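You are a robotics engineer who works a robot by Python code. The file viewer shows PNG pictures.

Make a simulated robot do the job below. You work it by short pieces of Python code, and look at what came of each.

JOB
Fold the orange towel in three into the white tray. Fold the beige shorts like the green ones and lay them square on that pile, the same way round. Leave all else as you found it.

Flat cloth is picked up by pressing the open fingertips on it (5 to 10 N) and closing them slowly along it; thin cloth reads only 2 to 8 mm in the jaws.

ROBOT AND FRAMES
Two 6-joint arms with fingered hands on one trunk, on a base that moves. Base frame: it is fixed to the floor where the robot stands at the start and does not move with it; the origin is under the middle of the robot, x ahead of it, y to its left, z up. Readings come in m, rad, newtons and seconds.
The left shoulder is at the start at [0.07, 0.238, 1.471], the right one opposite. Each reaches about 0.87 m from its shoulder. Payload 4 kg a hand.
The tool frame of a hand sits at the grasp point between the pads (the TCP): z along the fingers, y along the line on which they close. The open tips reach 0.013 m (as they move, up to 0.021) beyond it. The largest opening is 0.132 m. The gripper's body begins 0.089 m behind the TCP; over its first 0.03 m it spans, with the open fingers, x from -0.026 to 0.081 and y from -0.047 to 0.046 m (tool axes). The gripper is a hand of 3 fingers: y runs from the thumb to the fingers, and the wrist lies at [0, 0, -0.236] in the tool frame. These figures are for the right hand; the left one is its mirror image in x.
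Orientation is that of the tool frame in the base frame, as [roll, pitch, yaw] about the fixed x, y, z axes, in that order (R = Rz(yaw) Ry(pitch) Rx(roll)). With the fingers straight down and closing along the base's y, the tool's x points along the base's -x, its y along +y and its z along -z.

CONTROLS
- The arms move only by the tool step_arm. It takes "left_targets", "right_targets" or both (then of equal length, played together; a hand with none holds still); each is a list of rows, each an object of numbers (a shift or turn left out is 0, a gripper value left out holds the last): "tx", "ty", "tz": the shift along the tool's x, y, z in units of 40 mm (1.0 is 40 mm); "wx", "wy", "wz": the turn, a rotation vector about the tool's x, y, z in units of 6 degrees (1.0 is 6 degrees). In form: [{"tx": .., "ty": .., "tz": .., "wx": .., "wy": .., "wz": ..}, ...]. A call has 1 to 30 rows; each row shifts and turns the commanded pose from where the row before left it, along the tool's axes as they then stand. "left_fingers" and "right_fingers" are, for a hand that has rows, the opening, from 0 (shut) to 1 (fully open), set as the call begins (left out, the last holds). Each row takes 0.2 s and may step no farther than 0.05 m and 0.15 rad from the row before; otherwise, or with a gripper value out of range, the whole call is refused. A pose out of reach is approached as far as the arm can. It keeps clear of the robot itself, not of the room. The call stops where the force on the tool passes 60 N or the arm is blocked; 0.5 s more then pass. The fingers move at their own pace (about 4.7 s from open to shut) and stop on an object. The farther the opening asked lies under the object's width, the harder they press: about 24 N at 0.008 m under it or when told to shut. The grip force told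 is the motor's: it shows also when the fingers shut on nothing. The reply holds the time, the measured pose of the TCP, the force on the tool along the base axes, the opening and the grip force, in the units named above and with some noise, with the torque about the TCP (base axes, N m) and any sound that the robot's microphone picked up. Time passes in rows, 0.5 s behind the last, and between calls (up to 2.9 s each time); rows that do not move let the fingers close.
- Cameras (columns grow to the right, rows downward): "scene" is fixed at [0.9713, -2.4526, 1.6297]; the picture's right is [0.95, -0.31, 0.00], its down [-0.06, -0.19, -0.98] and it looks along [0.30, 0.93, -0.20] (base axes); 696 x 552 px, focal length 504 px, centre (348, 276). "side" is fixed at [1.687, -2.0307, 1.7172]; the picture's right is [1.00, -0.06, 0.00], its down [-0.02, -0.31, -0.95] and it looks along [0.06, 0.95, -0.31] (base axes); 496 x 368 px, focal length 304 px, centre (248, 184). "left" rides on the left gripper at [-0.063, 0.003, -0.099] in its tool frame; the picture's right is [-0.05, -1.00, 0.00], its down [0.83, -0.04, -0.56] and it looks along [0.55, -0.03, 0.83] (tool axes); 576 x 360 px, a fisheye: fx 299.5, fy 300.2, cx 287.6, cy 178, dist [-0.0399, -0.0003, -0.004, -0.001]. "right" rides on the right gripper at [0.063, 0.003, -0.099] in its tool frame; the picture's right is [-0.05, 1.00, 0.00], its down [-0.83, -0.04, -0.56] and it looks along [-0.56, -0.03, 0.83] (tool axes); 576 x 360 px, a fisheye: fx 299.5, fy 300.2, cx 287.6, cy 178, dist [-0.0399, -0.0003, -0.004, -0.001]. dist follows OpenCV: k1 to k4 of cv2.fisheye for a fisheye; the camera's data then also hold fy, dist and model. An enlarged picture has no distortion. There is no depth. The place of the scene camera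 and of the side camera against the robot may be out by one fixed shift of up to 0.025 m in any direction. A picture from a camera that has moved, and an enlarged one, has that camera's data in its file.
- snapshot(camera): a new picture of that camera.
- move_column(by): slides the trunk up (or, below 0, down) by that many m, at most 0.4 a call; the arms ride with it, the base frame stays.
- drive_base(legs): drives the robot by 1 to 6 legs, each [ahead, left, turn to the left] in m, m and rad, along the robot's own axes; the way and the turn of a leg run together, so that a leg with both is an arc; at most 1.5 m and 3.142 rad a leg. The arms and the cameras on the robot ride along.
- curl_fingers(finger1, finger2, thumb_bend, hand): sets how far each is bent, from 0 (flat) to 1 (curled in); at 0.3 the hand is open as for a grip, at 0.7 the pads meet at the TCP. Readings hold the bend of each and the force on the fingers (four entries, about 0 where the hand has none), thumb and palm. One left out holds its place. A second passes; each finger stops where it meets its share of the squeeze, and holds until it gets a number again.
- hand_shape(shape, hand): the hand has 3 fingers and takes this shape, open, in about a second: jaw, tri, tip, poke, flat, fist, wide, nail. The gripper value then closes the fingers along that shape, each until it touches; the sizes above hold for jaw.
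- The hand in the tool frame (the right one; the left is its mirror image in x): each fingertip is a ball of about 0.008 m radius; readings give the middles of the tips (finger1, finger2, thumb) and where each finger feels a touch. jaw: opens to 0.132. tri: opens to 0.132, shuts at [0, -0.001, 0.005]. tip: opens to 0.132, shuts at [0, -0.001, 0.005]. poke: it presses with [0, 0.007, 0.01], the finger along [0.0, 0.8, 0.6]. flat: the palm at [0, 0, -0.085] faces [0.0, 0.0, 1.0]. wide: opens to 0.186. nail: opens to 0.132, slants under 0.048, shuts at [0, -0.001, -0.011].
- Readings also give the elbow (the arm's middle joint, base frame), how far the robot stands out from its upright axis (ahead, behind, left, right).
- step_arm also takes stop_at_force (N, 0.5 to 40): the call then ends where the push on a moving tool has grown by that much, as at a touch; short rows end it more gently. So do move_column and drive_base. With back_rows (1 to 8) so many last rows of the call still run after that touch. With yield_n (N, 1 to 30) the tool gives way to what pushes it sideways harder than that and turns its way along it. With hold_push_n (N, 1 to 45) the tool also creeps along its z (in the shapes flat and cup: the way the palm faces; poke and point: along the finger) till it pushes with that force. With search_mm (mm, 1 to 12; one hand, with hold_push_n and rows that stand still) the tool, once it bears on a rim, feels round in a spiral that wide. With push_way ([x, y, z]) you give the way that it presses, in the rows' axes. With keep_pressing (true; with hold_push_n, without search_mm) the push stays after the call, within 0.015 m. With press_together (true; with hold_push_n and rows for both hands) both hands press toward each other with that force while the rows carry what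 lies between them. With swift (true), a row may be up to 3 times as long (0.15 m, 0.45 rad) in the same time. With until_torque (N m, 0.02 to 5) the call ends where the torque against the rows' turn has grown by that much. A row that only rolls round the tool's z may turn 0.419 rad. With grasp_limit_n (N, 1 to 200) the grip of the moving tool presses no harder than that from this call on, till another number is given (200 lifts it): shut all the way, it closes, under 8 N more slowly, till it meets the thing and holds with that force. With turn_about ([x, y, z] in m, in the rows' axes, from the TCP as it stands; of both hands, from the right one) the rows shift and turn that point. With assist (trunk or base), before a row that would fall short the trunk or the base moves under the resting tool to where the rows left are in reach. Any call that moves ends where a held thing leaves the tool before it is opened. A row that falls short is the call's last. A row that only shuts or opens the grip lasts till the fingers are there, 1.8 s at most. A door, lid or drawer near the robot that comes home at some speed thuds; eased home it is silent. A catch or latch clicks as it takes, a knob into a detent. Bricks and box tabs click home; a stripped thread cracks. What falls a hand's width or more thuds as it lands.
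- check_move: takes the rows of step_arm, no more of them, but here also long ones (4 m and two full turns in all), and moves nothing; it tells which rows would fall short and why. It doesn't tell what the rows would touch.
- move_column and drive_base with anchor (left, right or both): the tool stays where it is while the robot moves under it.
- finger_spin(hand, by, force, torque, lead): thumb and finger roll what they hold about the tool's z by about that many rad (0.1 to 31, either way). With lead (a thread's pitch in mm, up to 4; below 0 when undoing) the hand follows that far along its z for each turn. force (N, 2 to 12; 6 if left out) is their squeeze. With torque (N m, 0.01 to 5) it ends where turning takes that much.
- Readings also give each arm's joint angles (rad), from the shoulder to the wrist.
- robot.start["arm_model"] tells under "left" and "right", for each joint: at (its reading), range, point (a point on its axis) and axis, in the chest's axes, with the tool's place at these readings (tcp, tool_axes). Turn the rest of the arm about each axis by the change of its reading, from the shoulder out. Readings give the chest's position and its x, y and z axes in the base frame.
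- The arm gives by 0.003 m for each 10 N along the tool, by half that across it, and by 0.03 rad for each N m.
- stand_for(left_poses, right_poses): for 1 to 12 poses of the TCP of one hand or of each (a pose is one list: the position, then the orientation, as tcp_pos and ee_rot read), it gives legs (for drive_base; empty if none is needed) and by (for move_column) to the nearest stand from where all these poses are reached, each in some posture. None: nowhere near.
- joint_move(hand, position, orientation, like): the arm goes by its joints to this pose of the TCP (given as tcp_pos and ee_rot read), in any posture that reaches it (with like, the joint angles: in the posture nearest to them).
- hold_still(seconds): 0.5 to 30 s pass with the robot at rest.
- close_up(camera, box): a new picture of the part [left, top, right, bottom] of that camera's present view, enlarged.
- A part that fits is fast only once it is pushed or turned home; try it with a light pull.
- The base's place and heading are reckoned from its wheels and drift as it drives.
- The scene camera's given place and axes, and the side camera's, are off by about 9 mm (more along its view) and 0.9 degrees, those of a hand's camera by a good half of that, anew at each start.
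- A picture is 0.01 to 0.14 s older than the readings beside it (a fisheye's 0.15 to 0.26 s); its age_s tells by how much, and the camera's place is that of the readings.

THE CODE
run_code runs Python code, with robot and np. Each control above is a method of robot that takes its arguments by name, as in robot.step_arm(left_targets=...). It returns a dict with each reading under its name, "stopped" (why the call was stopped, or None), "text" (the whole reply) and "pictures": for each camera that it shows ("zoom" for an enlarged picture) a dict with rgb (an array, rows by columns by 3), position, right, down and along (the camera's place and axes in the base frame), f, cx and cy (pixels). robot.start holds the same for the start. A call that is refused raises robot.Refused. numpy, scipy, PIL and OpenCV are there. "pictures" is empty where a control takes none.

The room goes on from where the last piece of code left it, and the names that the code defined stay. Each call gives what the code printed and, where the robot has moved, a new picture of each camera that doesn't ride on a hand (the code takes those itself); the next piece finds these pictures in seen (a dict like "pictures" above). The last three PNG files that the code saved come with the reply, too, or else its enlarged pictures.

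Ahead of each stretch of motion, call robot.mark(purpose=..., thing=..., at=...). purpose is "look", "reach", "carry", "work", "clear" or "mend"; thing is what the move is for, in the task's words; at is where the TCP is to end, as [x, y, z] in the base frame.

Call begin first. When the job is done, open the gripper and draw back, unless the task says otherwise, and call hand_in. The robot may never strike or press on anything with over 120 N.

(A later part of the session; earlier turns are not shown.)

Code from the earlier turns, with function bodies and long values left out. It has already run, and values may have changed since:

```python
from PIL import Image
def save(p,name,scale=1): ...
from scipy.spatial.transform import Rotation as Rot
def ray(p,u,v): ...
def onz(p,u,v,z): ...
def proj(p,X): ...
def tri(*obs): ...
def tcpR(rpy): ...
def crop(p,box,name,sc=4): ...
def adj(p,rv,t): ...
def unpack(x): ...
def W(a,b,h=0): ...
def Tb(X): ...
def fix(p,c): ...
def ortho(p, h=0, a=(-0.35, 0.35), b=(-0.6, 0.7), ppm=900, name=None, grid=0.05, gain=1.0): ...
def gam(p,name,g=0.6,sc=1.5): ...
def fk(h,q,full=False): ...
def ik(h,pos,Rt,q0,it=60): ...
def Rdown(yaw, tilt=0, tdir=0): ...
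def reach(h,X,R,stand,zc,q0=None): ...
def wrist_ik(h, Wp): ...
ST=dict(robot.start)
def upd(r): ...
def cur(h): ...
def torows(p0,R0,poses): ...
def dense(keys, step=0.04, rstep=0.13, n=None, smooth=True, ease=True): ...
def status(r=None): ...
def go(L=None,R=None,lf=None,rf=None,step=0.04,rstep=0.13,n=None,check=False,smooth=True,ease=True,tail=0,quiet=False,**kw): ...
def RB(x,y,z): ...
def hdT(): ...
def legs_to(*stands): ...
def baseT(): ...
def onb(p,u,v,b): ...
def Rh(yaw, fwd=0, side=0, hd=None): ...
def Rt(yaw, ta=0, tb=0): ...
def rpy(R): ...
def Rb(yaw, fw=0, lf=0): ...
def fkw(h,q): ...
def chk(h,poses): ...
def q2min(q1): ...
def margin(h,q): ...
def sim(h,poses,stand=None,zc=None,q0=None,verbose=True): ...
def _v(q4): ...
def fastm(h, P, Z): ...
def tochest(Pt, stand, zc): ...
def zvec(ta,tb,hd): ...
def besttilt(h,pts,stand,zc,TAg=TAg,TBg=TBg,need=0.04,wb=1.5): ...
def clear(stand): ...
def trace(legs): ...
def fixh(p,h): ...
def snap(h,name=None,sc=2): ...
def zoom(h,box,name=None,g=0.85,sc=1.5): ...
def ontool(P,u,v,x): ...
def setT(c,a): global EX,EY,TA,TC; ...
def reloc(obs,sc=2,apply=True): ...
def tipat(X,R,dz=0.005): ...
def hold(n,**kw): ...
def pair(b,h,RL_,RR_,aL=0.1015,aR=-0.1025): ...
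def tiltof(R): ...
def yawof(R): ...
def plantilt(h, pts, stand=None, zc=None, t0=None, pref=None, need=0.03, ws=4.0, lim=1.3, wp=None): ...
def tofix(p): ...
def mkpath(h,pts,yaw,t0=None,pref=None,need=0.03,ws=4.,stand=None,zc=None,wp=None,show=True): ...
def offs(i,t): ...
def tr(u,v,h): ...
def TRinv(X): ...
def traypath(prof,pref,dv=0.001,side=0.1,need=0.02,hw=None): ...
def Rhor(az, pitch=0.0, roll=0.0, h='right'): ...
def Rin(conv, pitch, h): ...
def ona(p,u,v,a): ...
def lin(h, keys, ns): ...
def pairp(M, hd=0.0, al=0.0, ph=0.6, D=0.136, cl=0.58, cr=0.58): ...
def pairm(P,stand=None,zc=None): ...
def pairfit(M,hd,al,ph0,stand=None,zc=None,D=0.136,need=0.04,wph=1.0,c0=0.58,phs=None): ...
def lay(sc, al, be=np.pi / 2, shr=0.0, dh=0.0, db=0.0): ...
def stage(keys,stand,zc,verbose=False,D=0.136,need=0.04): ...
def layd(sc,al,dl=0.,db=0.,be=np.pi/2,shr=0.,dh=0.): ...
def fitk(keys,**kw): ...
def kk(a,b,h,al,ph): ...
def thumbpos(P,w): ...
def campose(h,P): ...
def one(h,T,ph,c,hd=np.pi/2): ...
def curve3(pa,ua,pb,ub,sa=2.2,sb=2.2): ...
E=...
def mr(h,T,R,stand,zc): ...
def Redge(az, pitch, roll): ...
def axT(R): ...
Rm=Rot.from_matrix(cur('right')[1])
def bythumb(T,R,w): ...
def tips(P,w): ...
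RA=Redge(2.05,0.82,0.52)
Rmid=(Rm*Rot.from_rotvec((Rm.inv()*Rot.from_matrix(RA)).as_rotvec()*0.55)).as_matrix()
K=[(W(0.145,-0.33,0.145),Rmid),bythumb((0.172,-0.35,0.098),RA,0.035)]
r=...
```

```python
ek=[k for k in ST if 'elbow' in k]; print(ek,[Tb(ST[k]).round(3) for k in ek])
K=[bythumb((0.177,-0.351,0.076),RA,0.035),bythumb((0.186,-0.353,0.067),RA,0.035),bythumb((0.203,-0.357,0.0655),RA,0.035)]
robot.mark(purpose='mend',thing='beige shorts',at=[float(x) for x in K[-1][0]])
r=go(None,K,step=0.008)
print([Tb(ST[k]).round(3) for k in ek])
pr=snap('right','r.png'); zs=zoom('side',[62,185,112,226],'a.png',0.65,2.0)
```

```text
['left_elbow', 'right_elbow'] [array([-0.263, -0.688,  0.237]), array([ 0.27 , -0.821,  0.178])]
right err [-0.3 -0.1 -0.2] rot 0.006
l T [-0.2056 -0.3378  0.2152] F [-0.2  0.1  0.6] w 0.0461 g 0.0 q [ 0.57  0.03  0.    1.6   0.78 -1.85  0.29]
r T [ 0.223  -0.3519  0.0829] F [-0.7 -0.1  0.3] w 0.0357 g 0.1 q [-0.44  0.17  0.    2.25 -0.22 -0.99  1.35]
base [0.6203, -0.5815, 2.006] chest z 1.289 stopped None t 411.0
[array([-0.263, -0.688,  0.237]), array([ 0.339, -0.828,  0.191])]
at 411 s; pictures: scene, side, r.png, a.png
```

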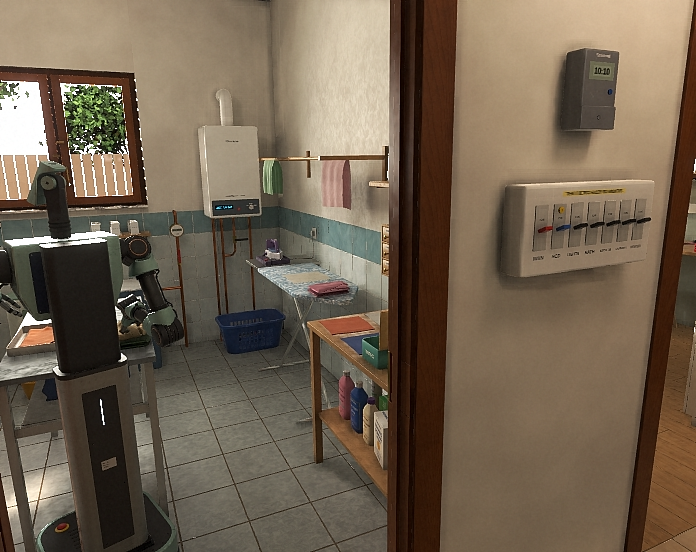

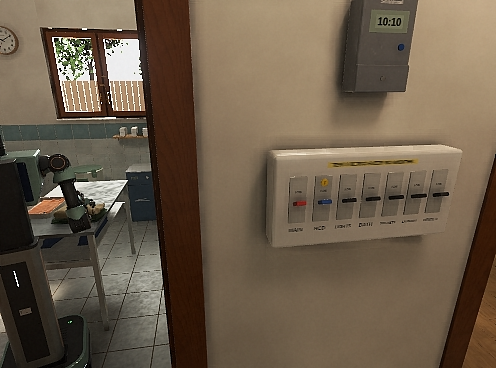

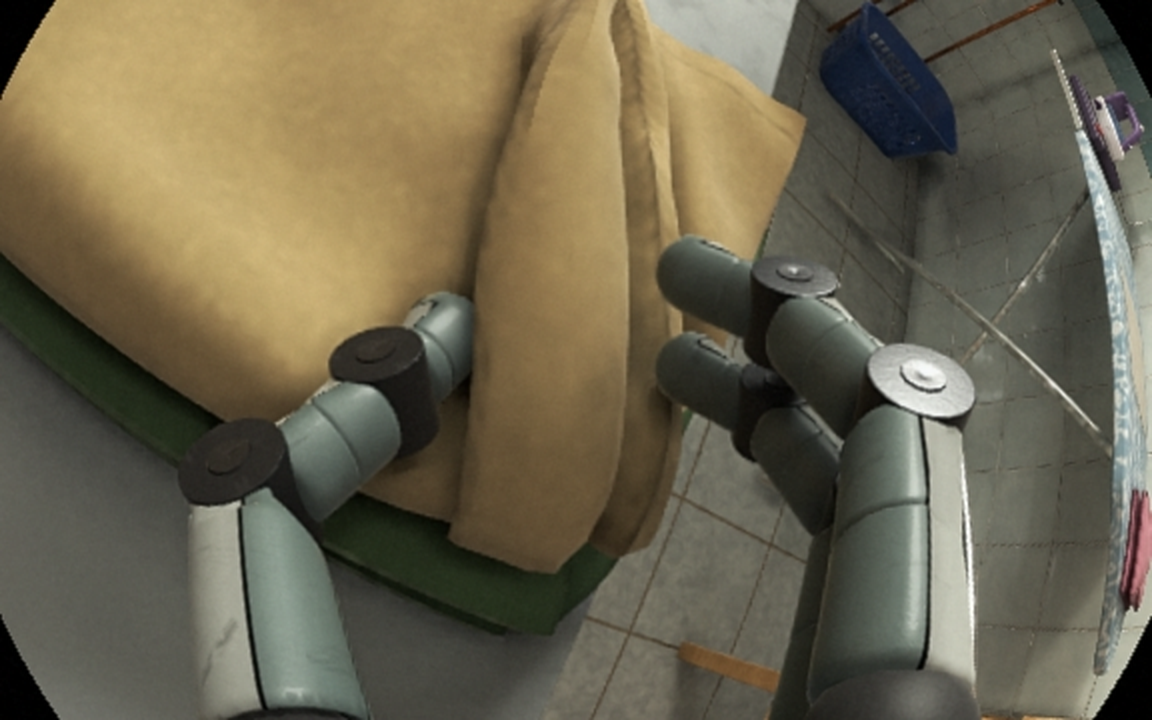

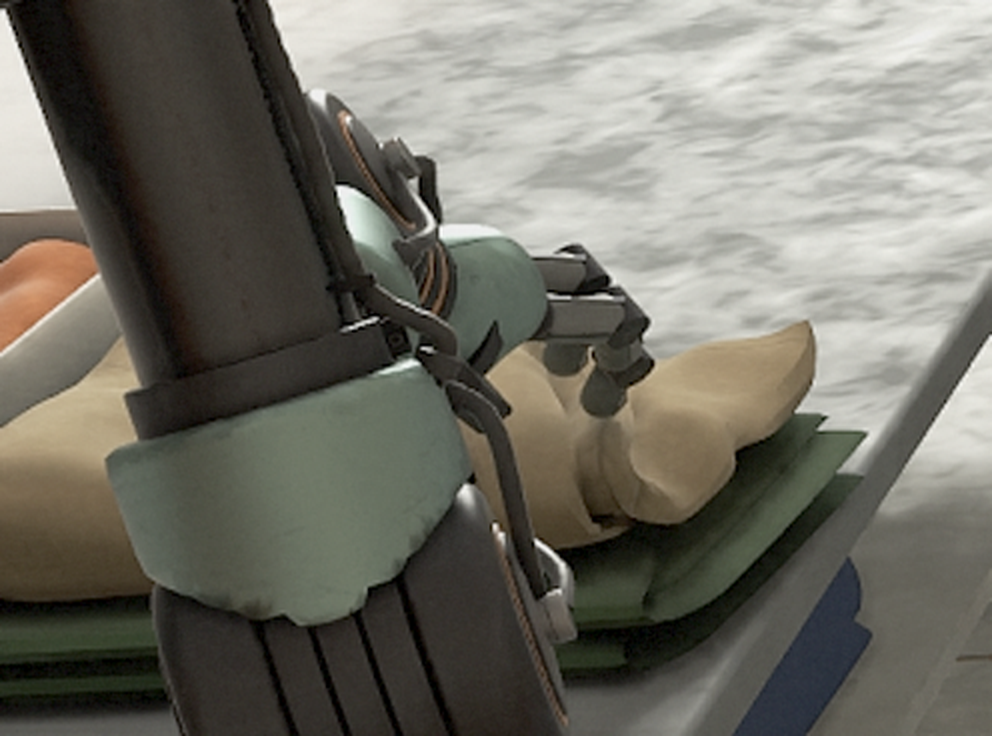

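```python
T0=Tb(cur('right')[0])
rows=lin('right',[T0+[0.003,-0.002,-0.003],T0+[0.003,-0.002,-0.003],T0+[0.002,-0.002,0.001]],[2,3,3])+[{'tx':0.}]*2
r=upd(robot.step_arm(right_targets=rows,right_fingers=0.0)); status()
pr=snap('right','r.png'); zs=zoom('side',[62,185,112,226],'a.png',0.65,2.0)
```

```text
l T [-0.2058 -0.3378  0.2151] F [-0.3  0.2  0.6] w 0.0461 g 0.1 q [ 0.57  0.03  0.    1.6   0.78 -1.85  0.29]
r T [ 0.2252 -0.3538  0.0831] F [-0.7  0.   0.3] w 0.0 g 24.1 q [-0.45  0.18  0.    2.25 -0.21 -0.99  1.36]
base [0.6203, -0.5815, 2.006] chest z 1.289 stopped None t 413.5
at 413 s; pictures: scene, side, r.png, a.png
```

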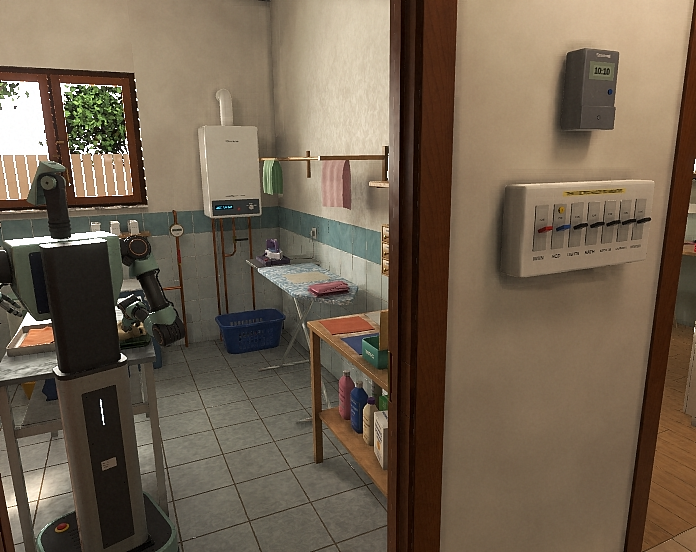

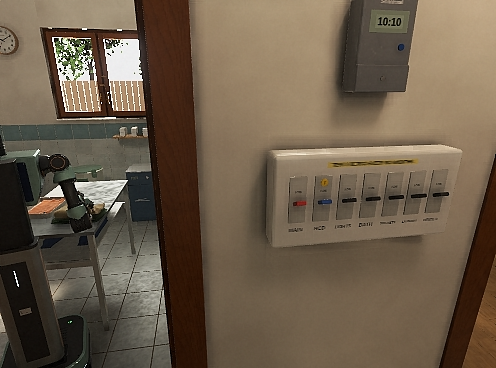

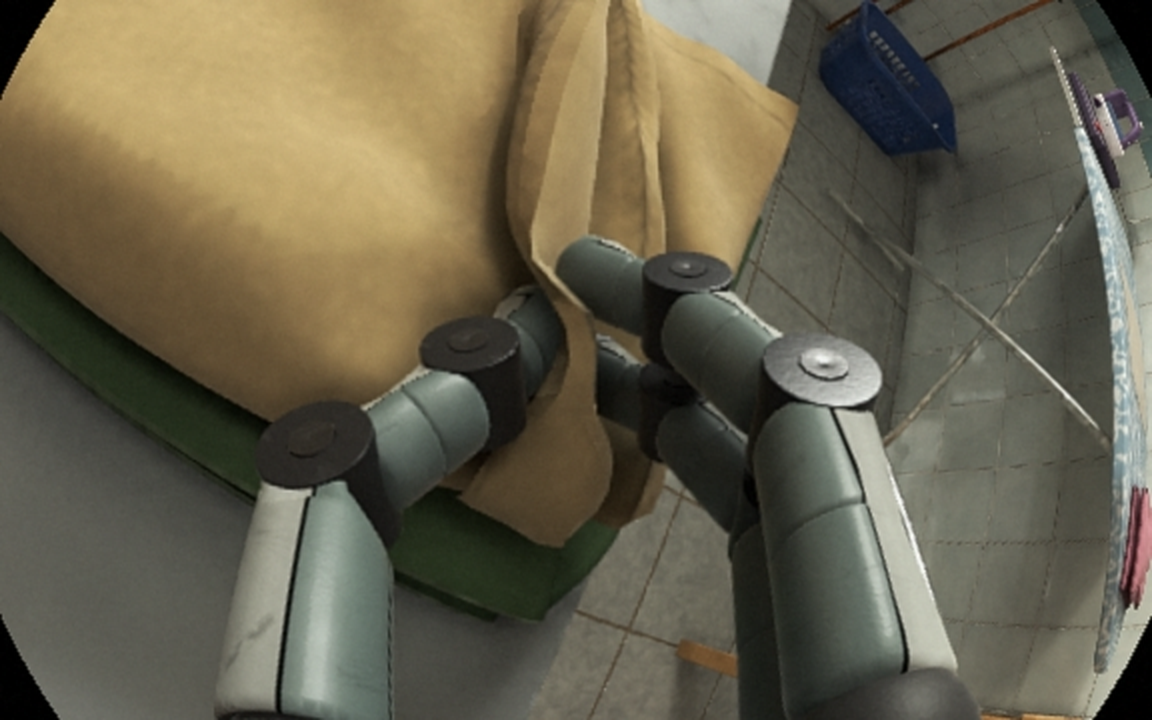

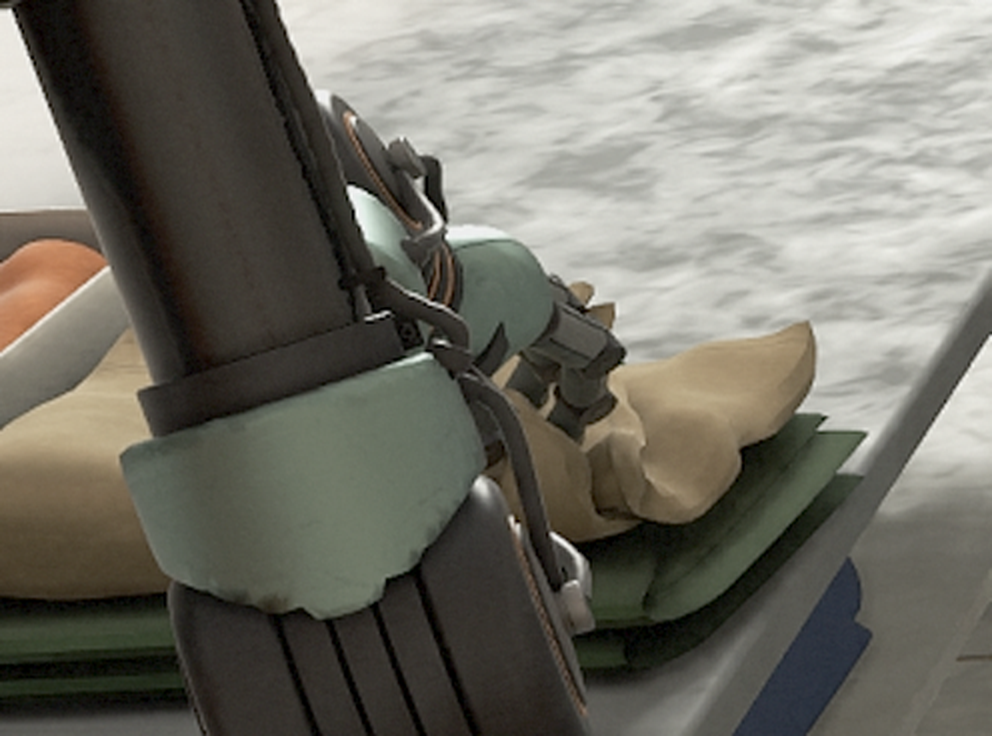

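```python
K=[(W(0.24,-0.355,0.09),Redge(2.0,0.82,0.0)),(W(0.255,-0.356,0.087),Redge(1.95,0.82,-0.45)),(W(0.266,-0.357,0.08),Redge(1.9,0.82,-0.85))]
r=go(None,K,check=True)
if 'fall short' not in r['text']:
    robot.mark(purpose='mend',thing='beige shorts',at=[float(x) for x in K[-1][0]])
    r=go(None,K,step=0.01,rstep=0.12)
    pr=snap('right','r.png'); zs=zoom('side',[52,185,112,226],'a.png',0.65,2.0)
```

```text
12 rows: right hand would fall short: row 10 (row 10: the arm can't take that pose from this posture; short by 0.003 m and 0.105 rad; another posture of the arm reaches the last pose; with assist the robot looks for a place from which the rows are in reach)
right fingertips at the last pose, as now bent (base frame): [[0.759, -0.024, 0.879], [0.756, -0.046, 0.87], [0.751, -0.038, 0.883]]
at 413 s; pictures: scene, side
```

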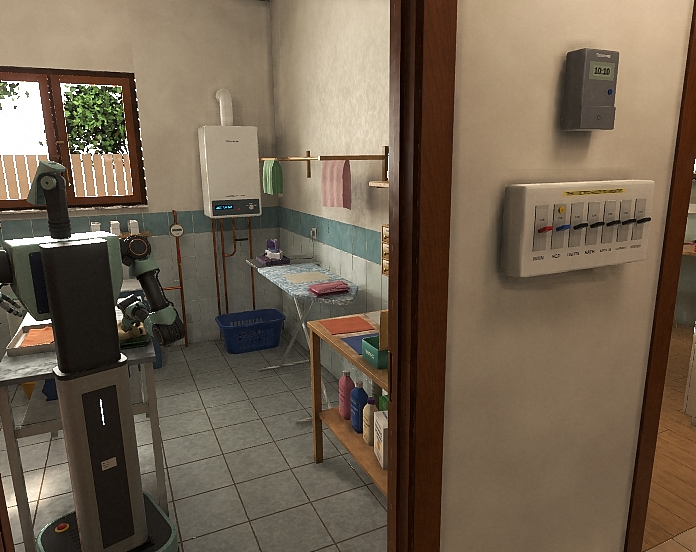

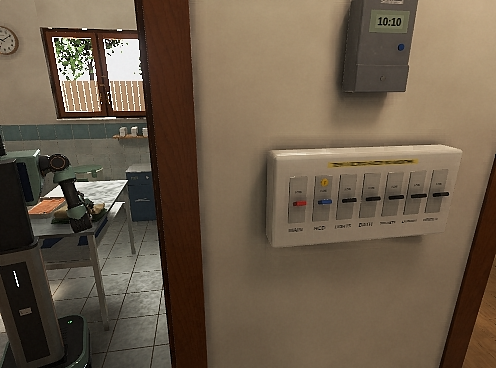

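```python
print(np.round(robot.start['arm_model']['right']['range'],2))
for pt,ro,az in [(0.82,-0.7,1.9),(1.0,-0.85,1.9),(0.6,-0.85,1.9),(1.1,-0.8,1.9),(0.82,-0.85,2.1)]:
    K=[(W(0.24,-0.355,0.09),Redge(2.0,(0.82*2+pt)/3,0.05)),(W(0.255,-0.356,0.087),Redge((2.0+az)/2,(0.82+2*pt)/3,ro*0.52)),(W(0.266,-0.357,0.08),Redge(az,pt,ro))]
    print(pt,ro,az,[pairm([cur('left'),k])[1] for k in K]); r=go(None,K,check=True,rstep=0.1)
```

```text
[[-1.15  2.97]
 [-0.4   2.57]
 [ 0.    0.  ]
 [ 0.03  2.51]
 [-2.86  2.86]
 [-2.01  2.01]
 [-3.    3.  ]]
0.82 -0.7 1.9 [0.24, 0.04, 0.07]
14 rows: right hand would fall short: row 13 (row 13: the arm can't take that pose from this posture; short by 0.003 m and 0.07 rad; another posture of the arm reaches the last pose; with assist the robot looks for a place from which the rows are in reach)
right fingertips at the last pose, as now bent (base frame): [[0.759, -0.024, 0.88], [0.758, -0.045, 0.869], [0.751, -0.039, 0.882]]
1.0 -0.85 1.9 [0.25, 0.04, 0.17]
15 rows: every row is in reach
right fingertips at the last pose, as now bent (base frame): [[0.757, -0.024, 0.878], [0.758, -0.047, 0.87], [0.751, -0.039, 0.883]]
0.6 -0.85 1.9 [0.25, 0.09, 0.25]
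15 rows: right hand would fall short: row 14 (row 14: joint 6 at its end (1 is at the shoulder); short by 0.003 m and 0.087 rad; another posture of the arm reaches the last pose; with assist the robot looks for a place from which the rows are in reach)
right fingertips at the last pose, as now bent (base frame): [[0.761, -0.024, 0.881], [0.754, -0.043, 0.869], [0.751, -0.037, 0.884]]
1.1 -0.8 1.9 [0.25, 0.07, 0.19]
15 rows: every row is in reach
right fingertips at the last pose, as now bent (base frame): [[0.756, -0.025, 0.877], [0.759, -0.048, 0.871], [0.751, -0.04, 0.882]]
0.82 -0.85 2.1 [0.24, 0.03, 0.23]
15 rows: every row is in reach
right fingertips at the last pose, as now bent (base frame): [[0.756, -0.024, 0.879], [0.758, -0.046, 0.87], [0.751, -0.04, 0.883]]
at 413 s; pictures: scene, side
```

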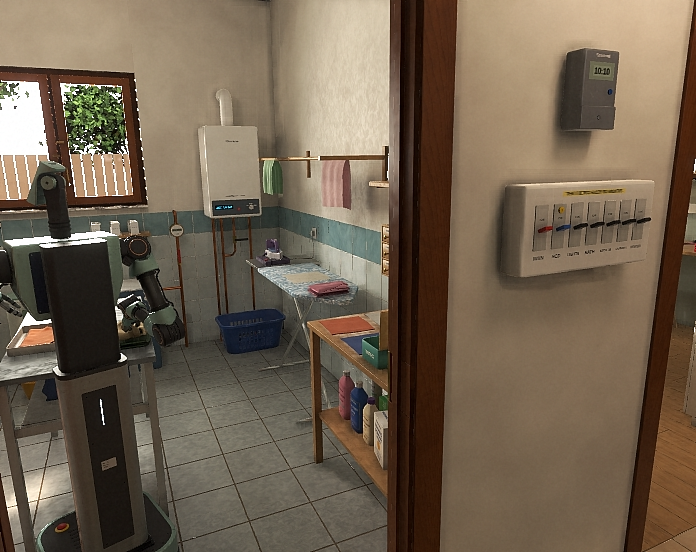

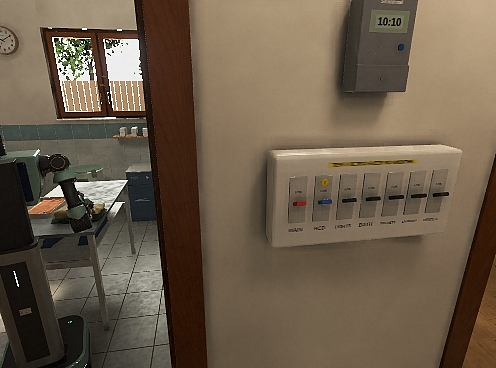

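```python
pt,ro,az=1.02,-0.85,1.95
K=[(W(0.24,-0.355,0.09),Redge(2.0,(0.82*2+pt)/3,0.05)),(W(0.255,-0.356,0.087),Redge((2.0+az)/2,(0.82+2*pt)/3,ro*0.52)),(W(0.266,-0.357,0.08),Redge(az,pt,ro))]
r=go(None,K,check=True,rstep=0.1)
if 'fall short' not in r['text']:
    robot.mark(purpose='mend',thing='beige shorts',at=[float(x) for x in K[-1][0]])
    r=go(None,K,rstep=0.1)
    pr=snap('right','r.png'); zs=zoom('side',[52,185,112,226],'a.png',0.65,2.0)
```

```text
15 rows: every row is in reach
right fingertips at the last pose, as now bent (base frame): [[0.756, -0.025, 0.878], [0.758, -0.047, 0.871], [0.751, -0.04, 0.883]]
right err [0.7 0.3 0.9] rot 0.012
l T [-0.2051 -0.3375  0.2151] F [-0.1  0.1  0.8] w 0.0461 g 0.0 q [ 0.57  0.03  0.    1.6   0.78 -1.85  0.29]
r T [ 0.2667 -0.3568  0.0809] F [-1.7  0.2  0.2] w 0.0 g 24.1 q [-0.46  1.12  0.    1.71  2.17 -0.75  1.18]
base [0.6203, -0.5815, 2.006] chest z 1.289 stopped None t 417.7
at 418 s; pictures: scene, side, r.png, a.png
```

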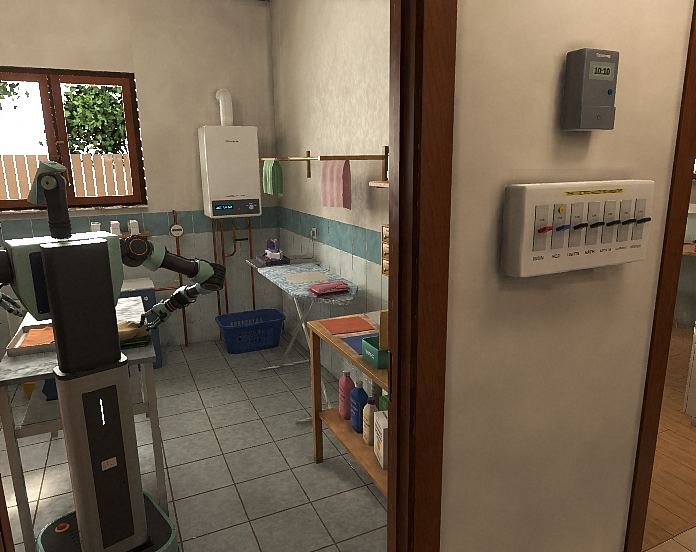

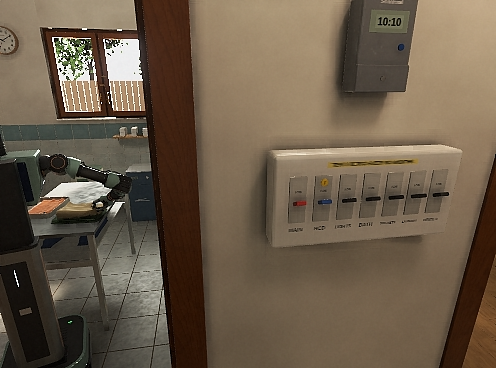

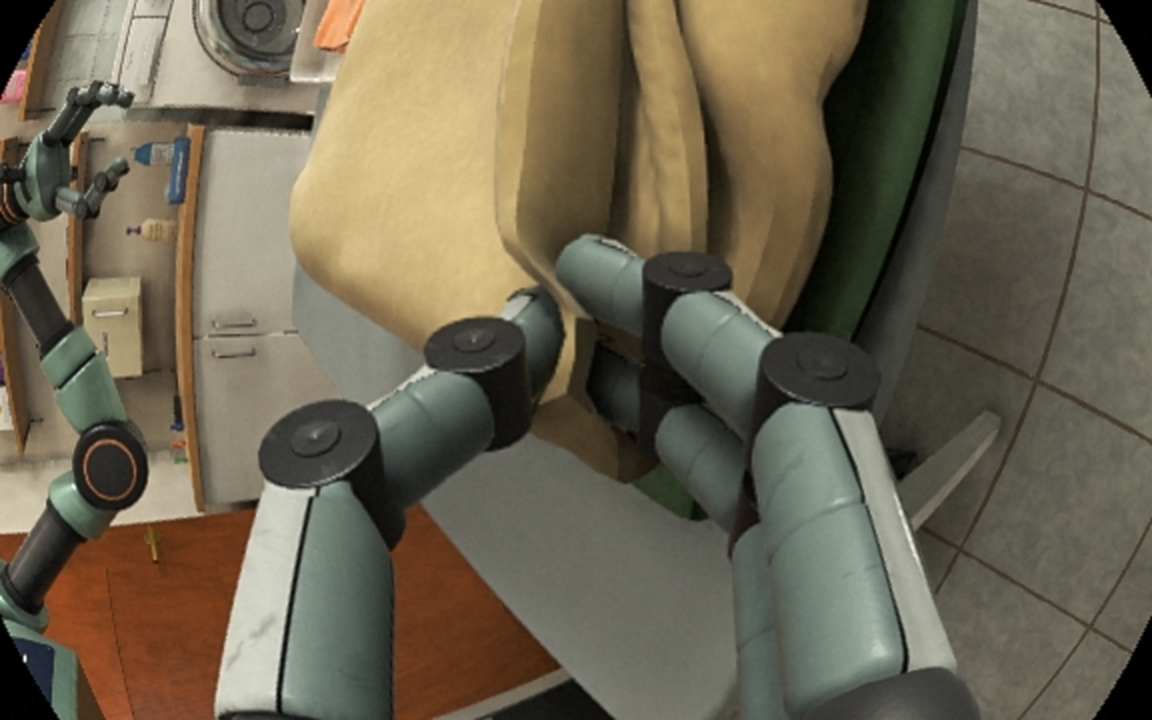

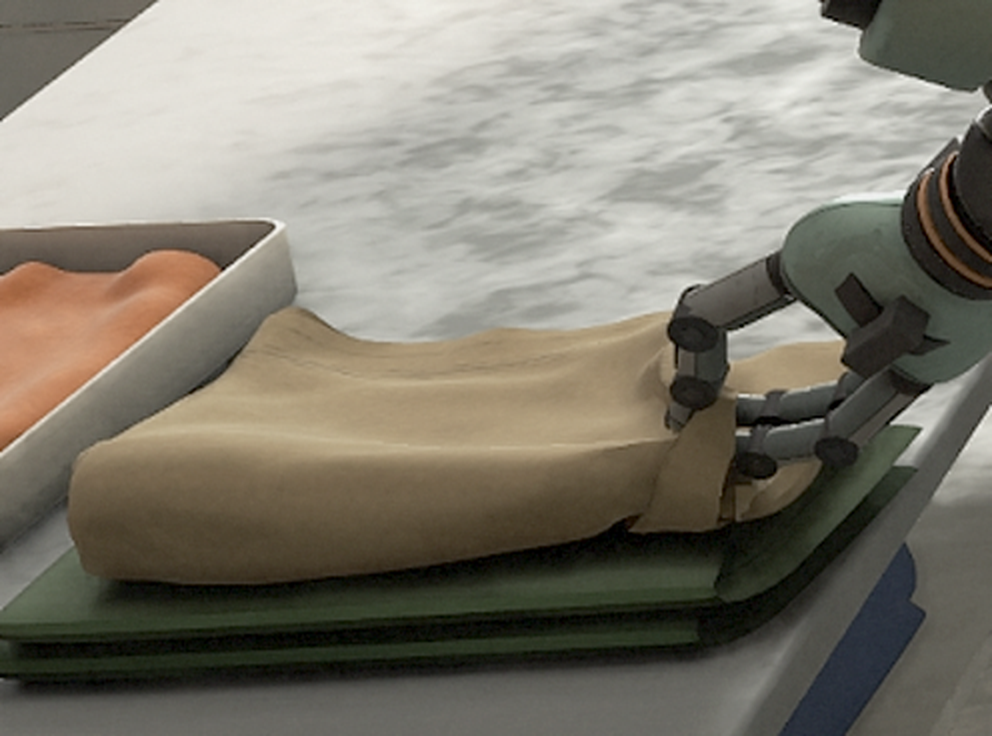

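```python
zr=zoom('right',[200,60,440,300],'zr.png',0.7,2.0)
zs=zoom('side',[84,200,108,220],'a.png',0.6,2.0)
pl=snap('left','l.png')
```

```text
at 418 s; pictures: zr.png, a.png, l.png
```

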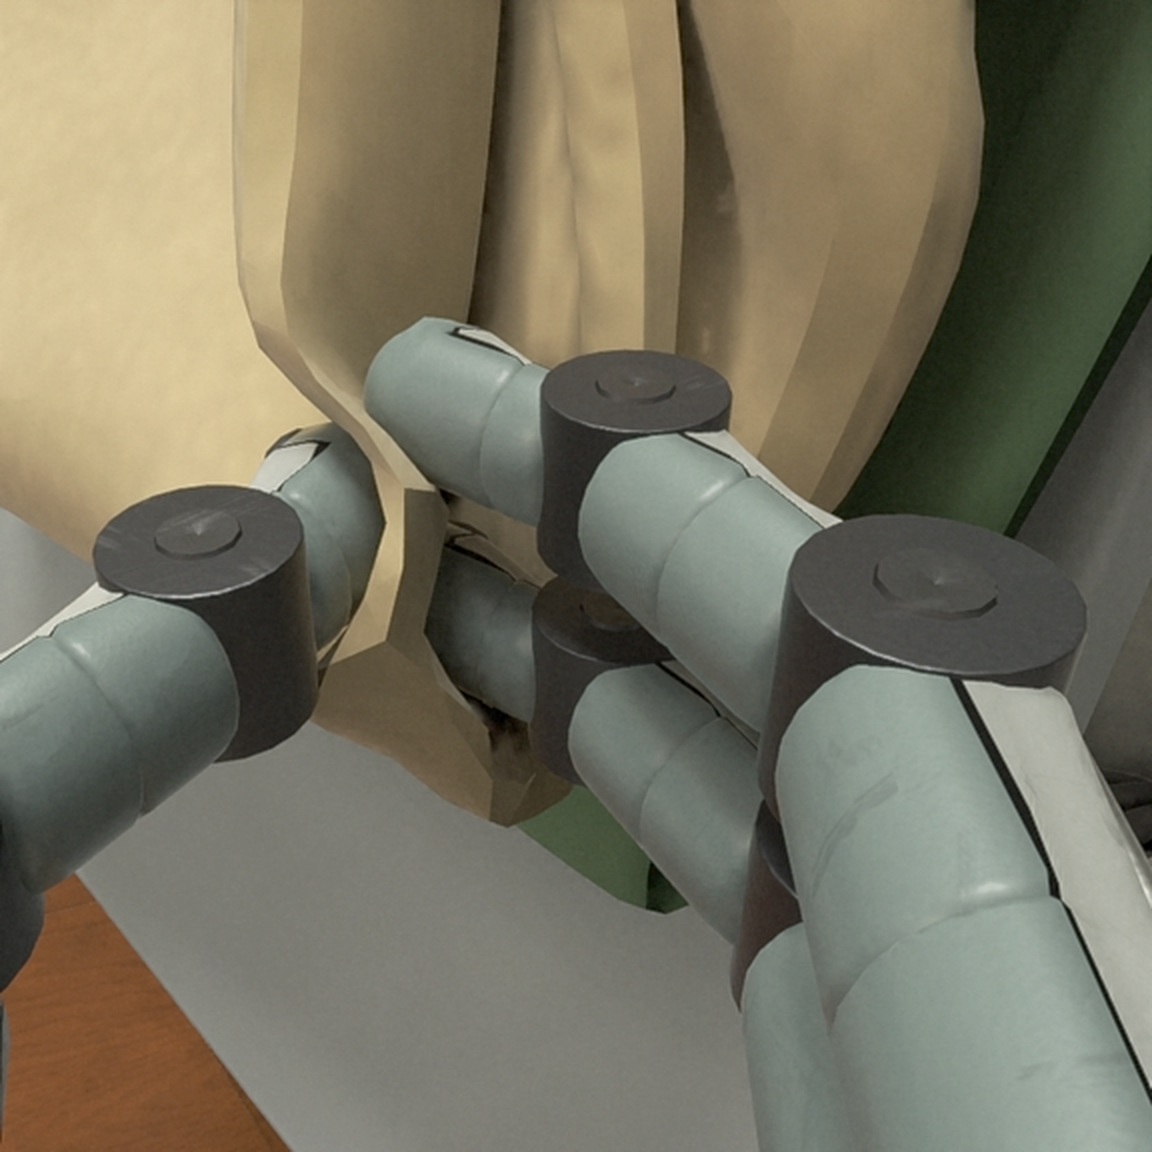

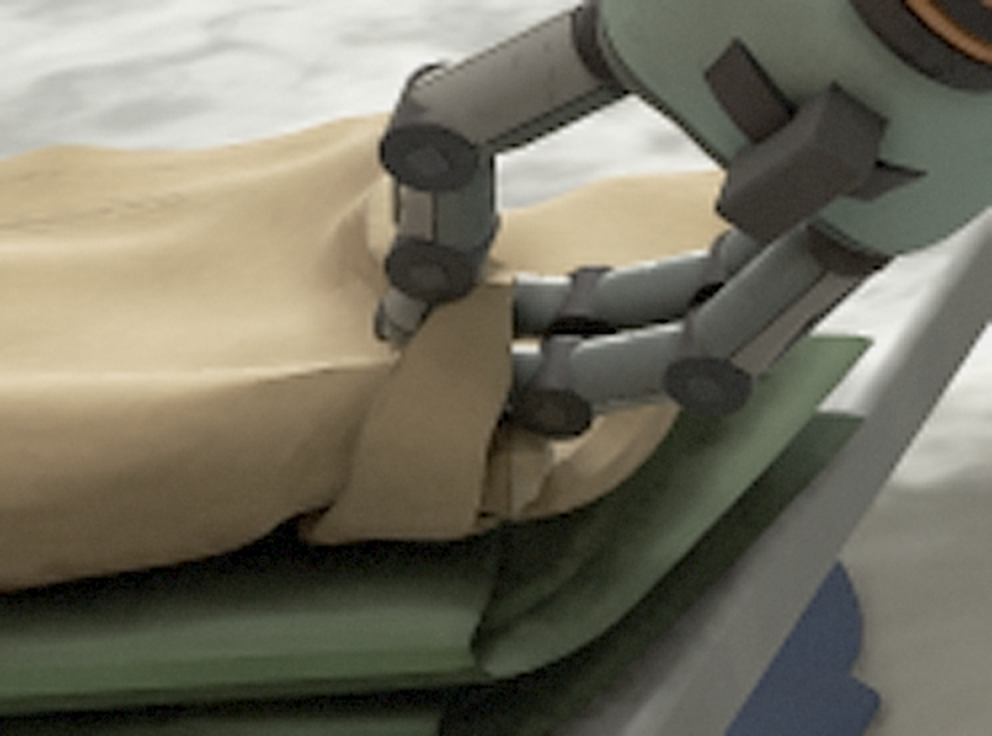

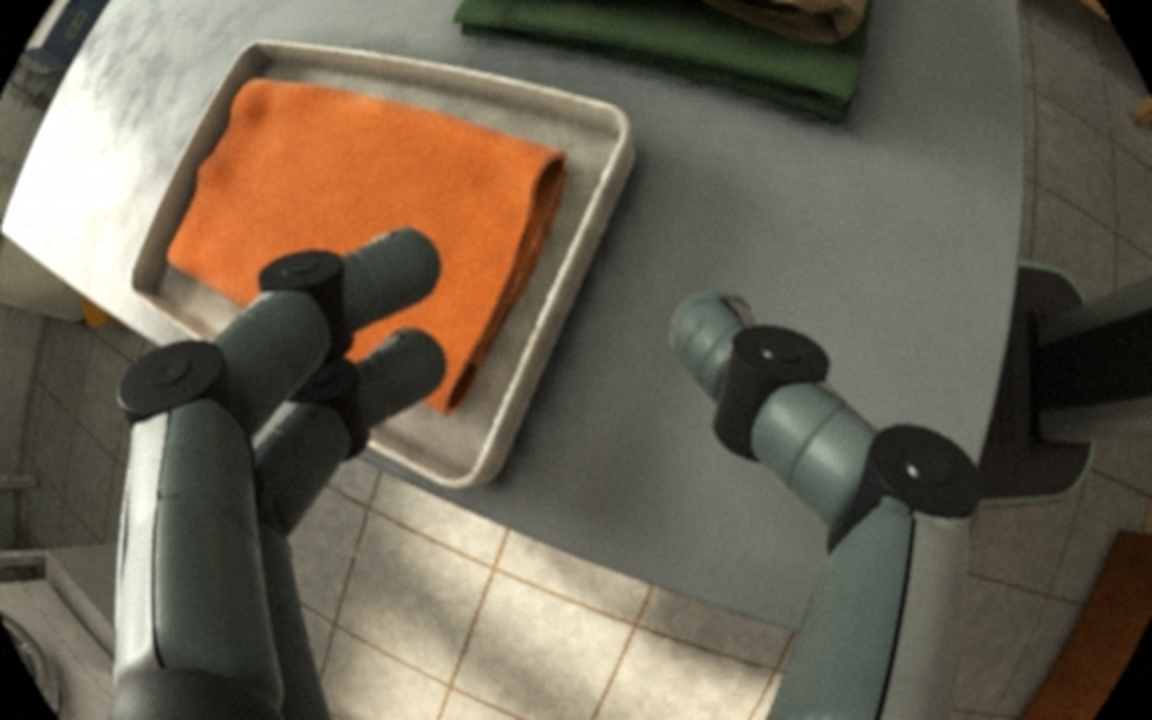

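```python
RB=Redge(1.95,1.05,-1.05); print(axT(RB))
K=[(W(0.266,-0.355,0.067),RB)]
print(tips(K[0],0.0),tips((W(0.275,-0.354,0.074),RB),0.026))
r=go(None,K+[(W(0.275,-0.354,0.074),RB),(W(0.325,-0.355,0.075),RB)],check=True,rstep=0.1)
if 'fall short' not in r['text']:
    robot.mark(purpose='mend',thing='beige shorts',at=[float(x) for x in K[-1][0]])
    r=go(None,K,step=0.005,rstep=0.06)
    pr=snap('right','r.png'); zs=zoom('side',[52,185,112,226],'a.png',0.65,2.0)
```

```text
[[ 0.08  0.97  0.25]
 [ 0.46  0.18 -0.87]
 [-0.88  0.18 -0.43]]
[[0.256, -0.355, 0.072], [0.264, -0.341, 0.06], [0.263, -0.364, 0.054]] [[0.259, -0.357, 0.09], [0.279, -0.337, 0.056], [0.278, -0.36, 0.05]]
5 rows: every row is in reach
right fingertips at the last pose, as now bent (base frame): [[0.812, -0.015, 0.87], [0.814, -0.038, 0.866], [0.809, -0.029, 0.877]]
right err [ 0. -1.  0.] rot 0.005
l T [-0.205  -0.3376  0.2152] F [-0.1  0.1  0.7] w 0.0461 g 0.1 q [ 0.57  0.03  0.    1.6   0.78 -1.85  0.29]
r T [ 0.2659 -0.356   0.067 ] F [-0.5  0.3  1.7] w 0.0 g 24.4 q [-0.27  0.91  0.    1.46  2.18 -1.08  1.13]
base [0.6203, -0.5815, 2.006] chest z 1.2891 stopped None t 419.1
at 419 s; pictures: scene, side, r.png, a.png
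```

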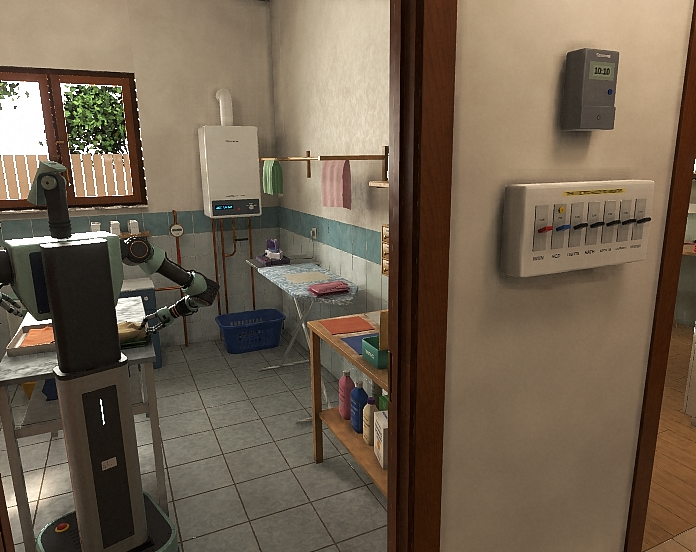

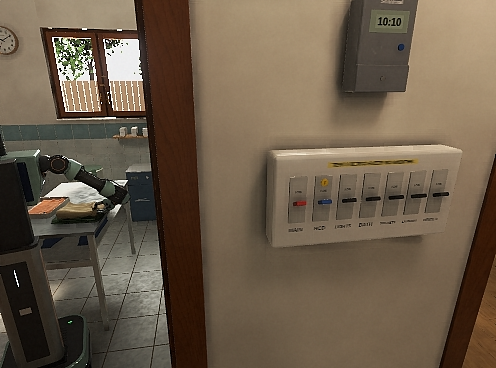

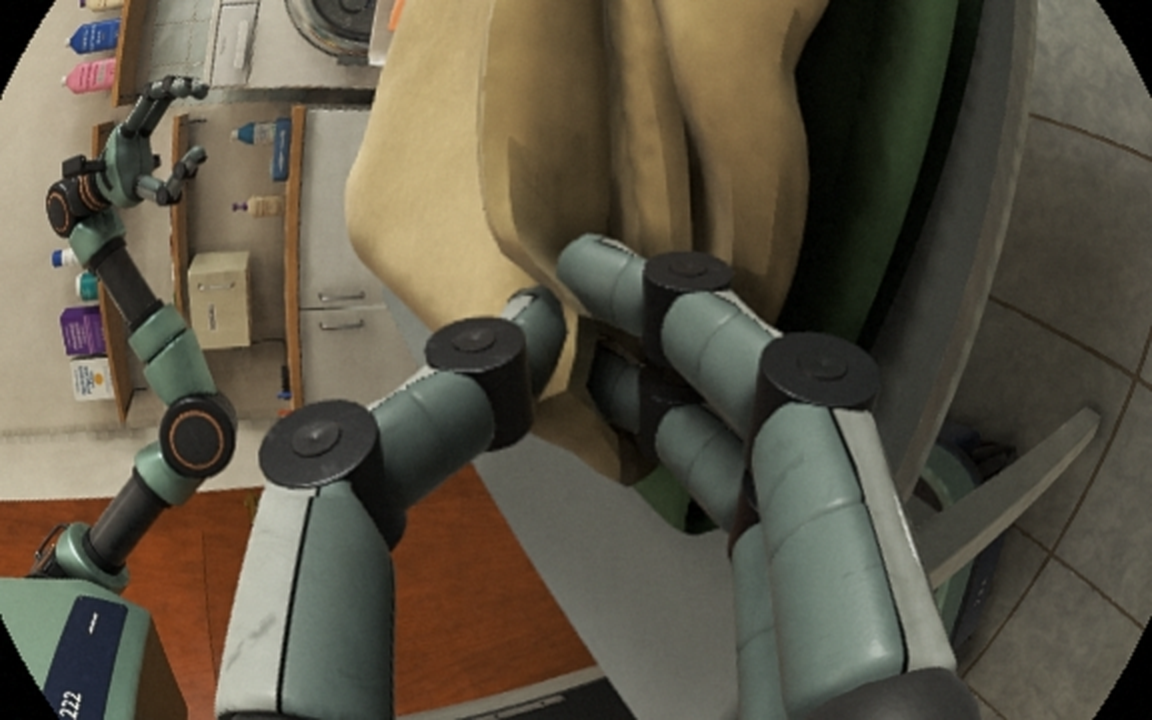

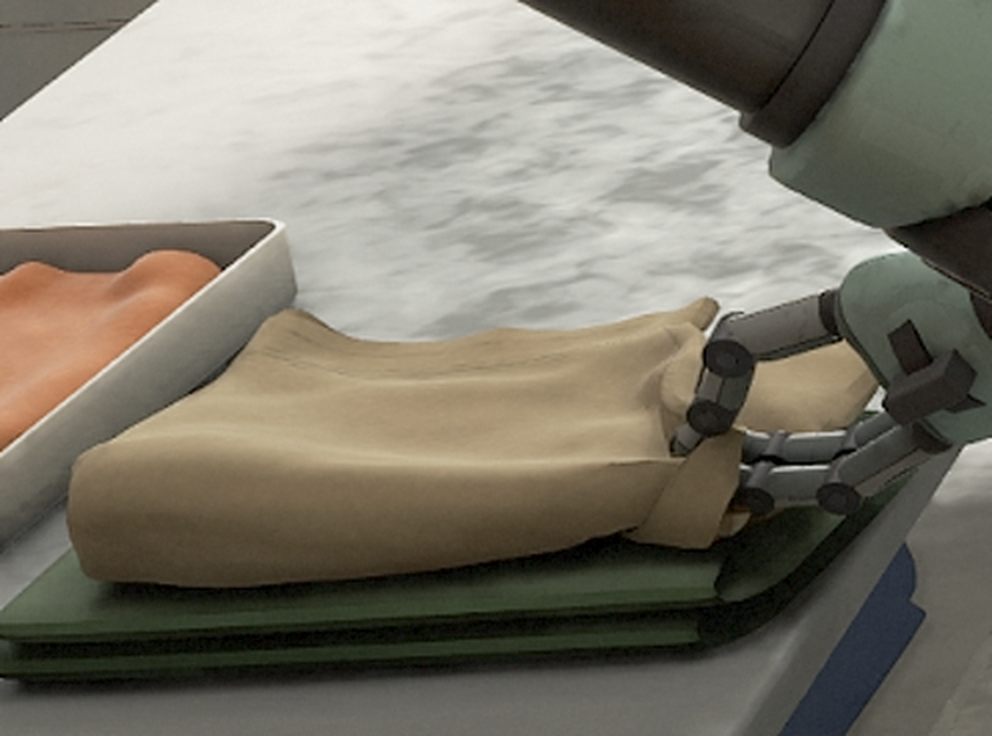

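```python
robot.mark(purpose='mend',thing='beige shorts',at=[float(x) for x in W(0.335,-0.35,0.07)])
rows=lin('right',[(0.266,-0.356,0.070),(0.30,-0.352,0.068),(0.335,-0.35,0.07)],[5,5,3])
r=upd(robot.step_arm(right_targets=rows,right_fingers=0.16)); status()
pr=snap('right','r.png'); zs=zoom('side',[52,185,112,226],'a.png',0.65,2.0)
```

```text
l T [-0.2051 -0.3376  0.2152] F [-0.1  0.2  0.7] w 0.0461 g 0.2 q [ 0.57  0.03  0.    1.6   0.78 -1.85  0.29]
r T [ 0.3351 -0.3499  0.07  ] F [-0.5 -0.2  0.4] w 0.0223 g 0.1 q [-0.25  0.99  0.    1.26  2.31 -1.22  0.99]
base [0.6203, -0.5815, 2.006] chest z 1.289 stopped None t 422.9
at 423 s; pictures: scene, side, r.png, a.png
```

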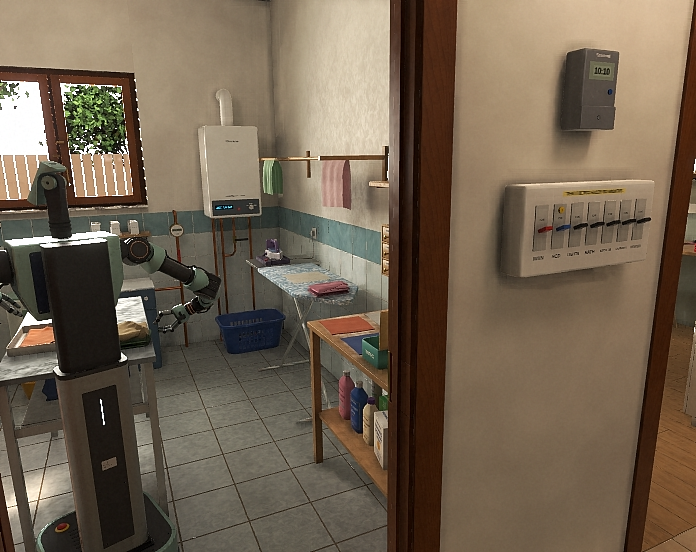

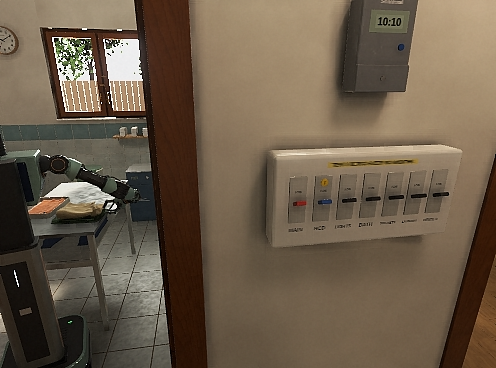

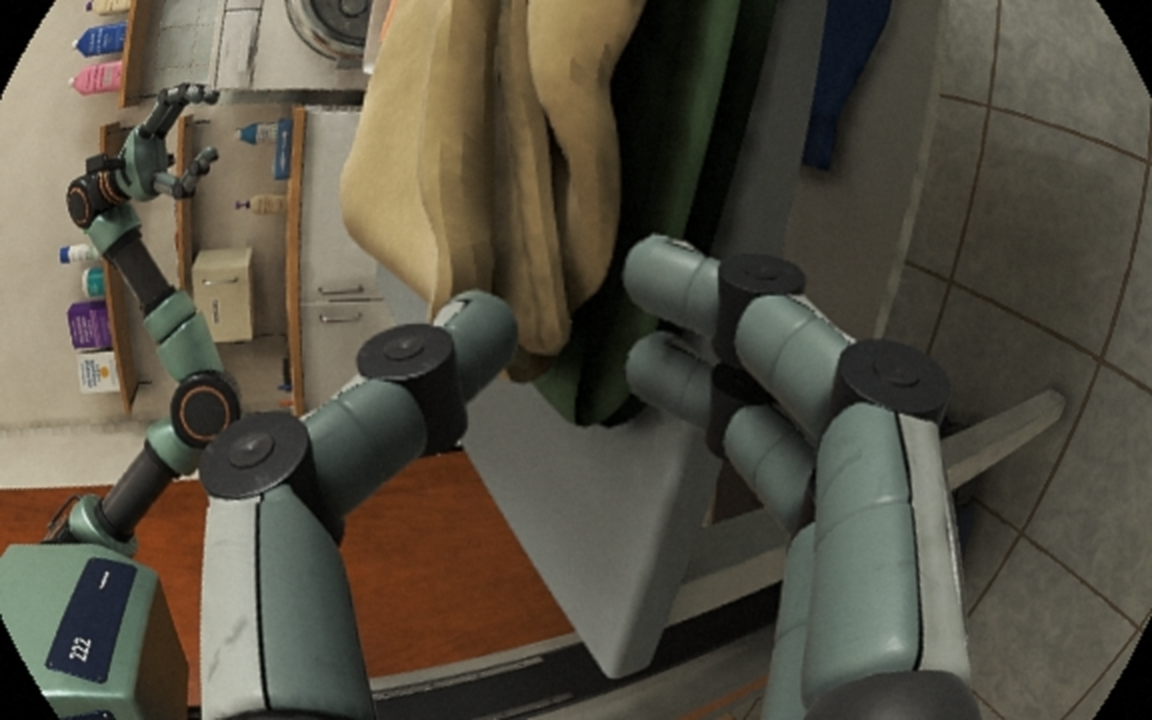

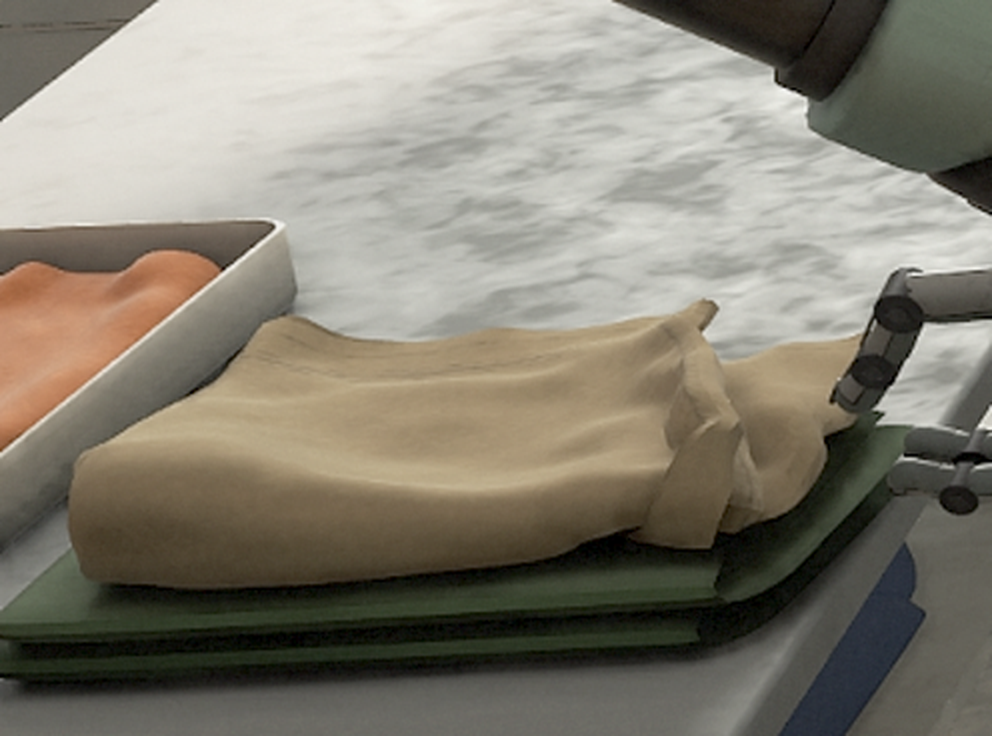

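```python
zr=zoom('right',[190,0,400,210],'zr.png',0.45,2.0)
im=Image.open('zr.png').rotate(-90); im.save('zr.png')
print(campose('right',cur('right')))
```

```text
(array([ 0.429, -0.306,  0.125]), array([-0.79, -0.39, -0.47]))
at 423 s; pictures: zr.png
```

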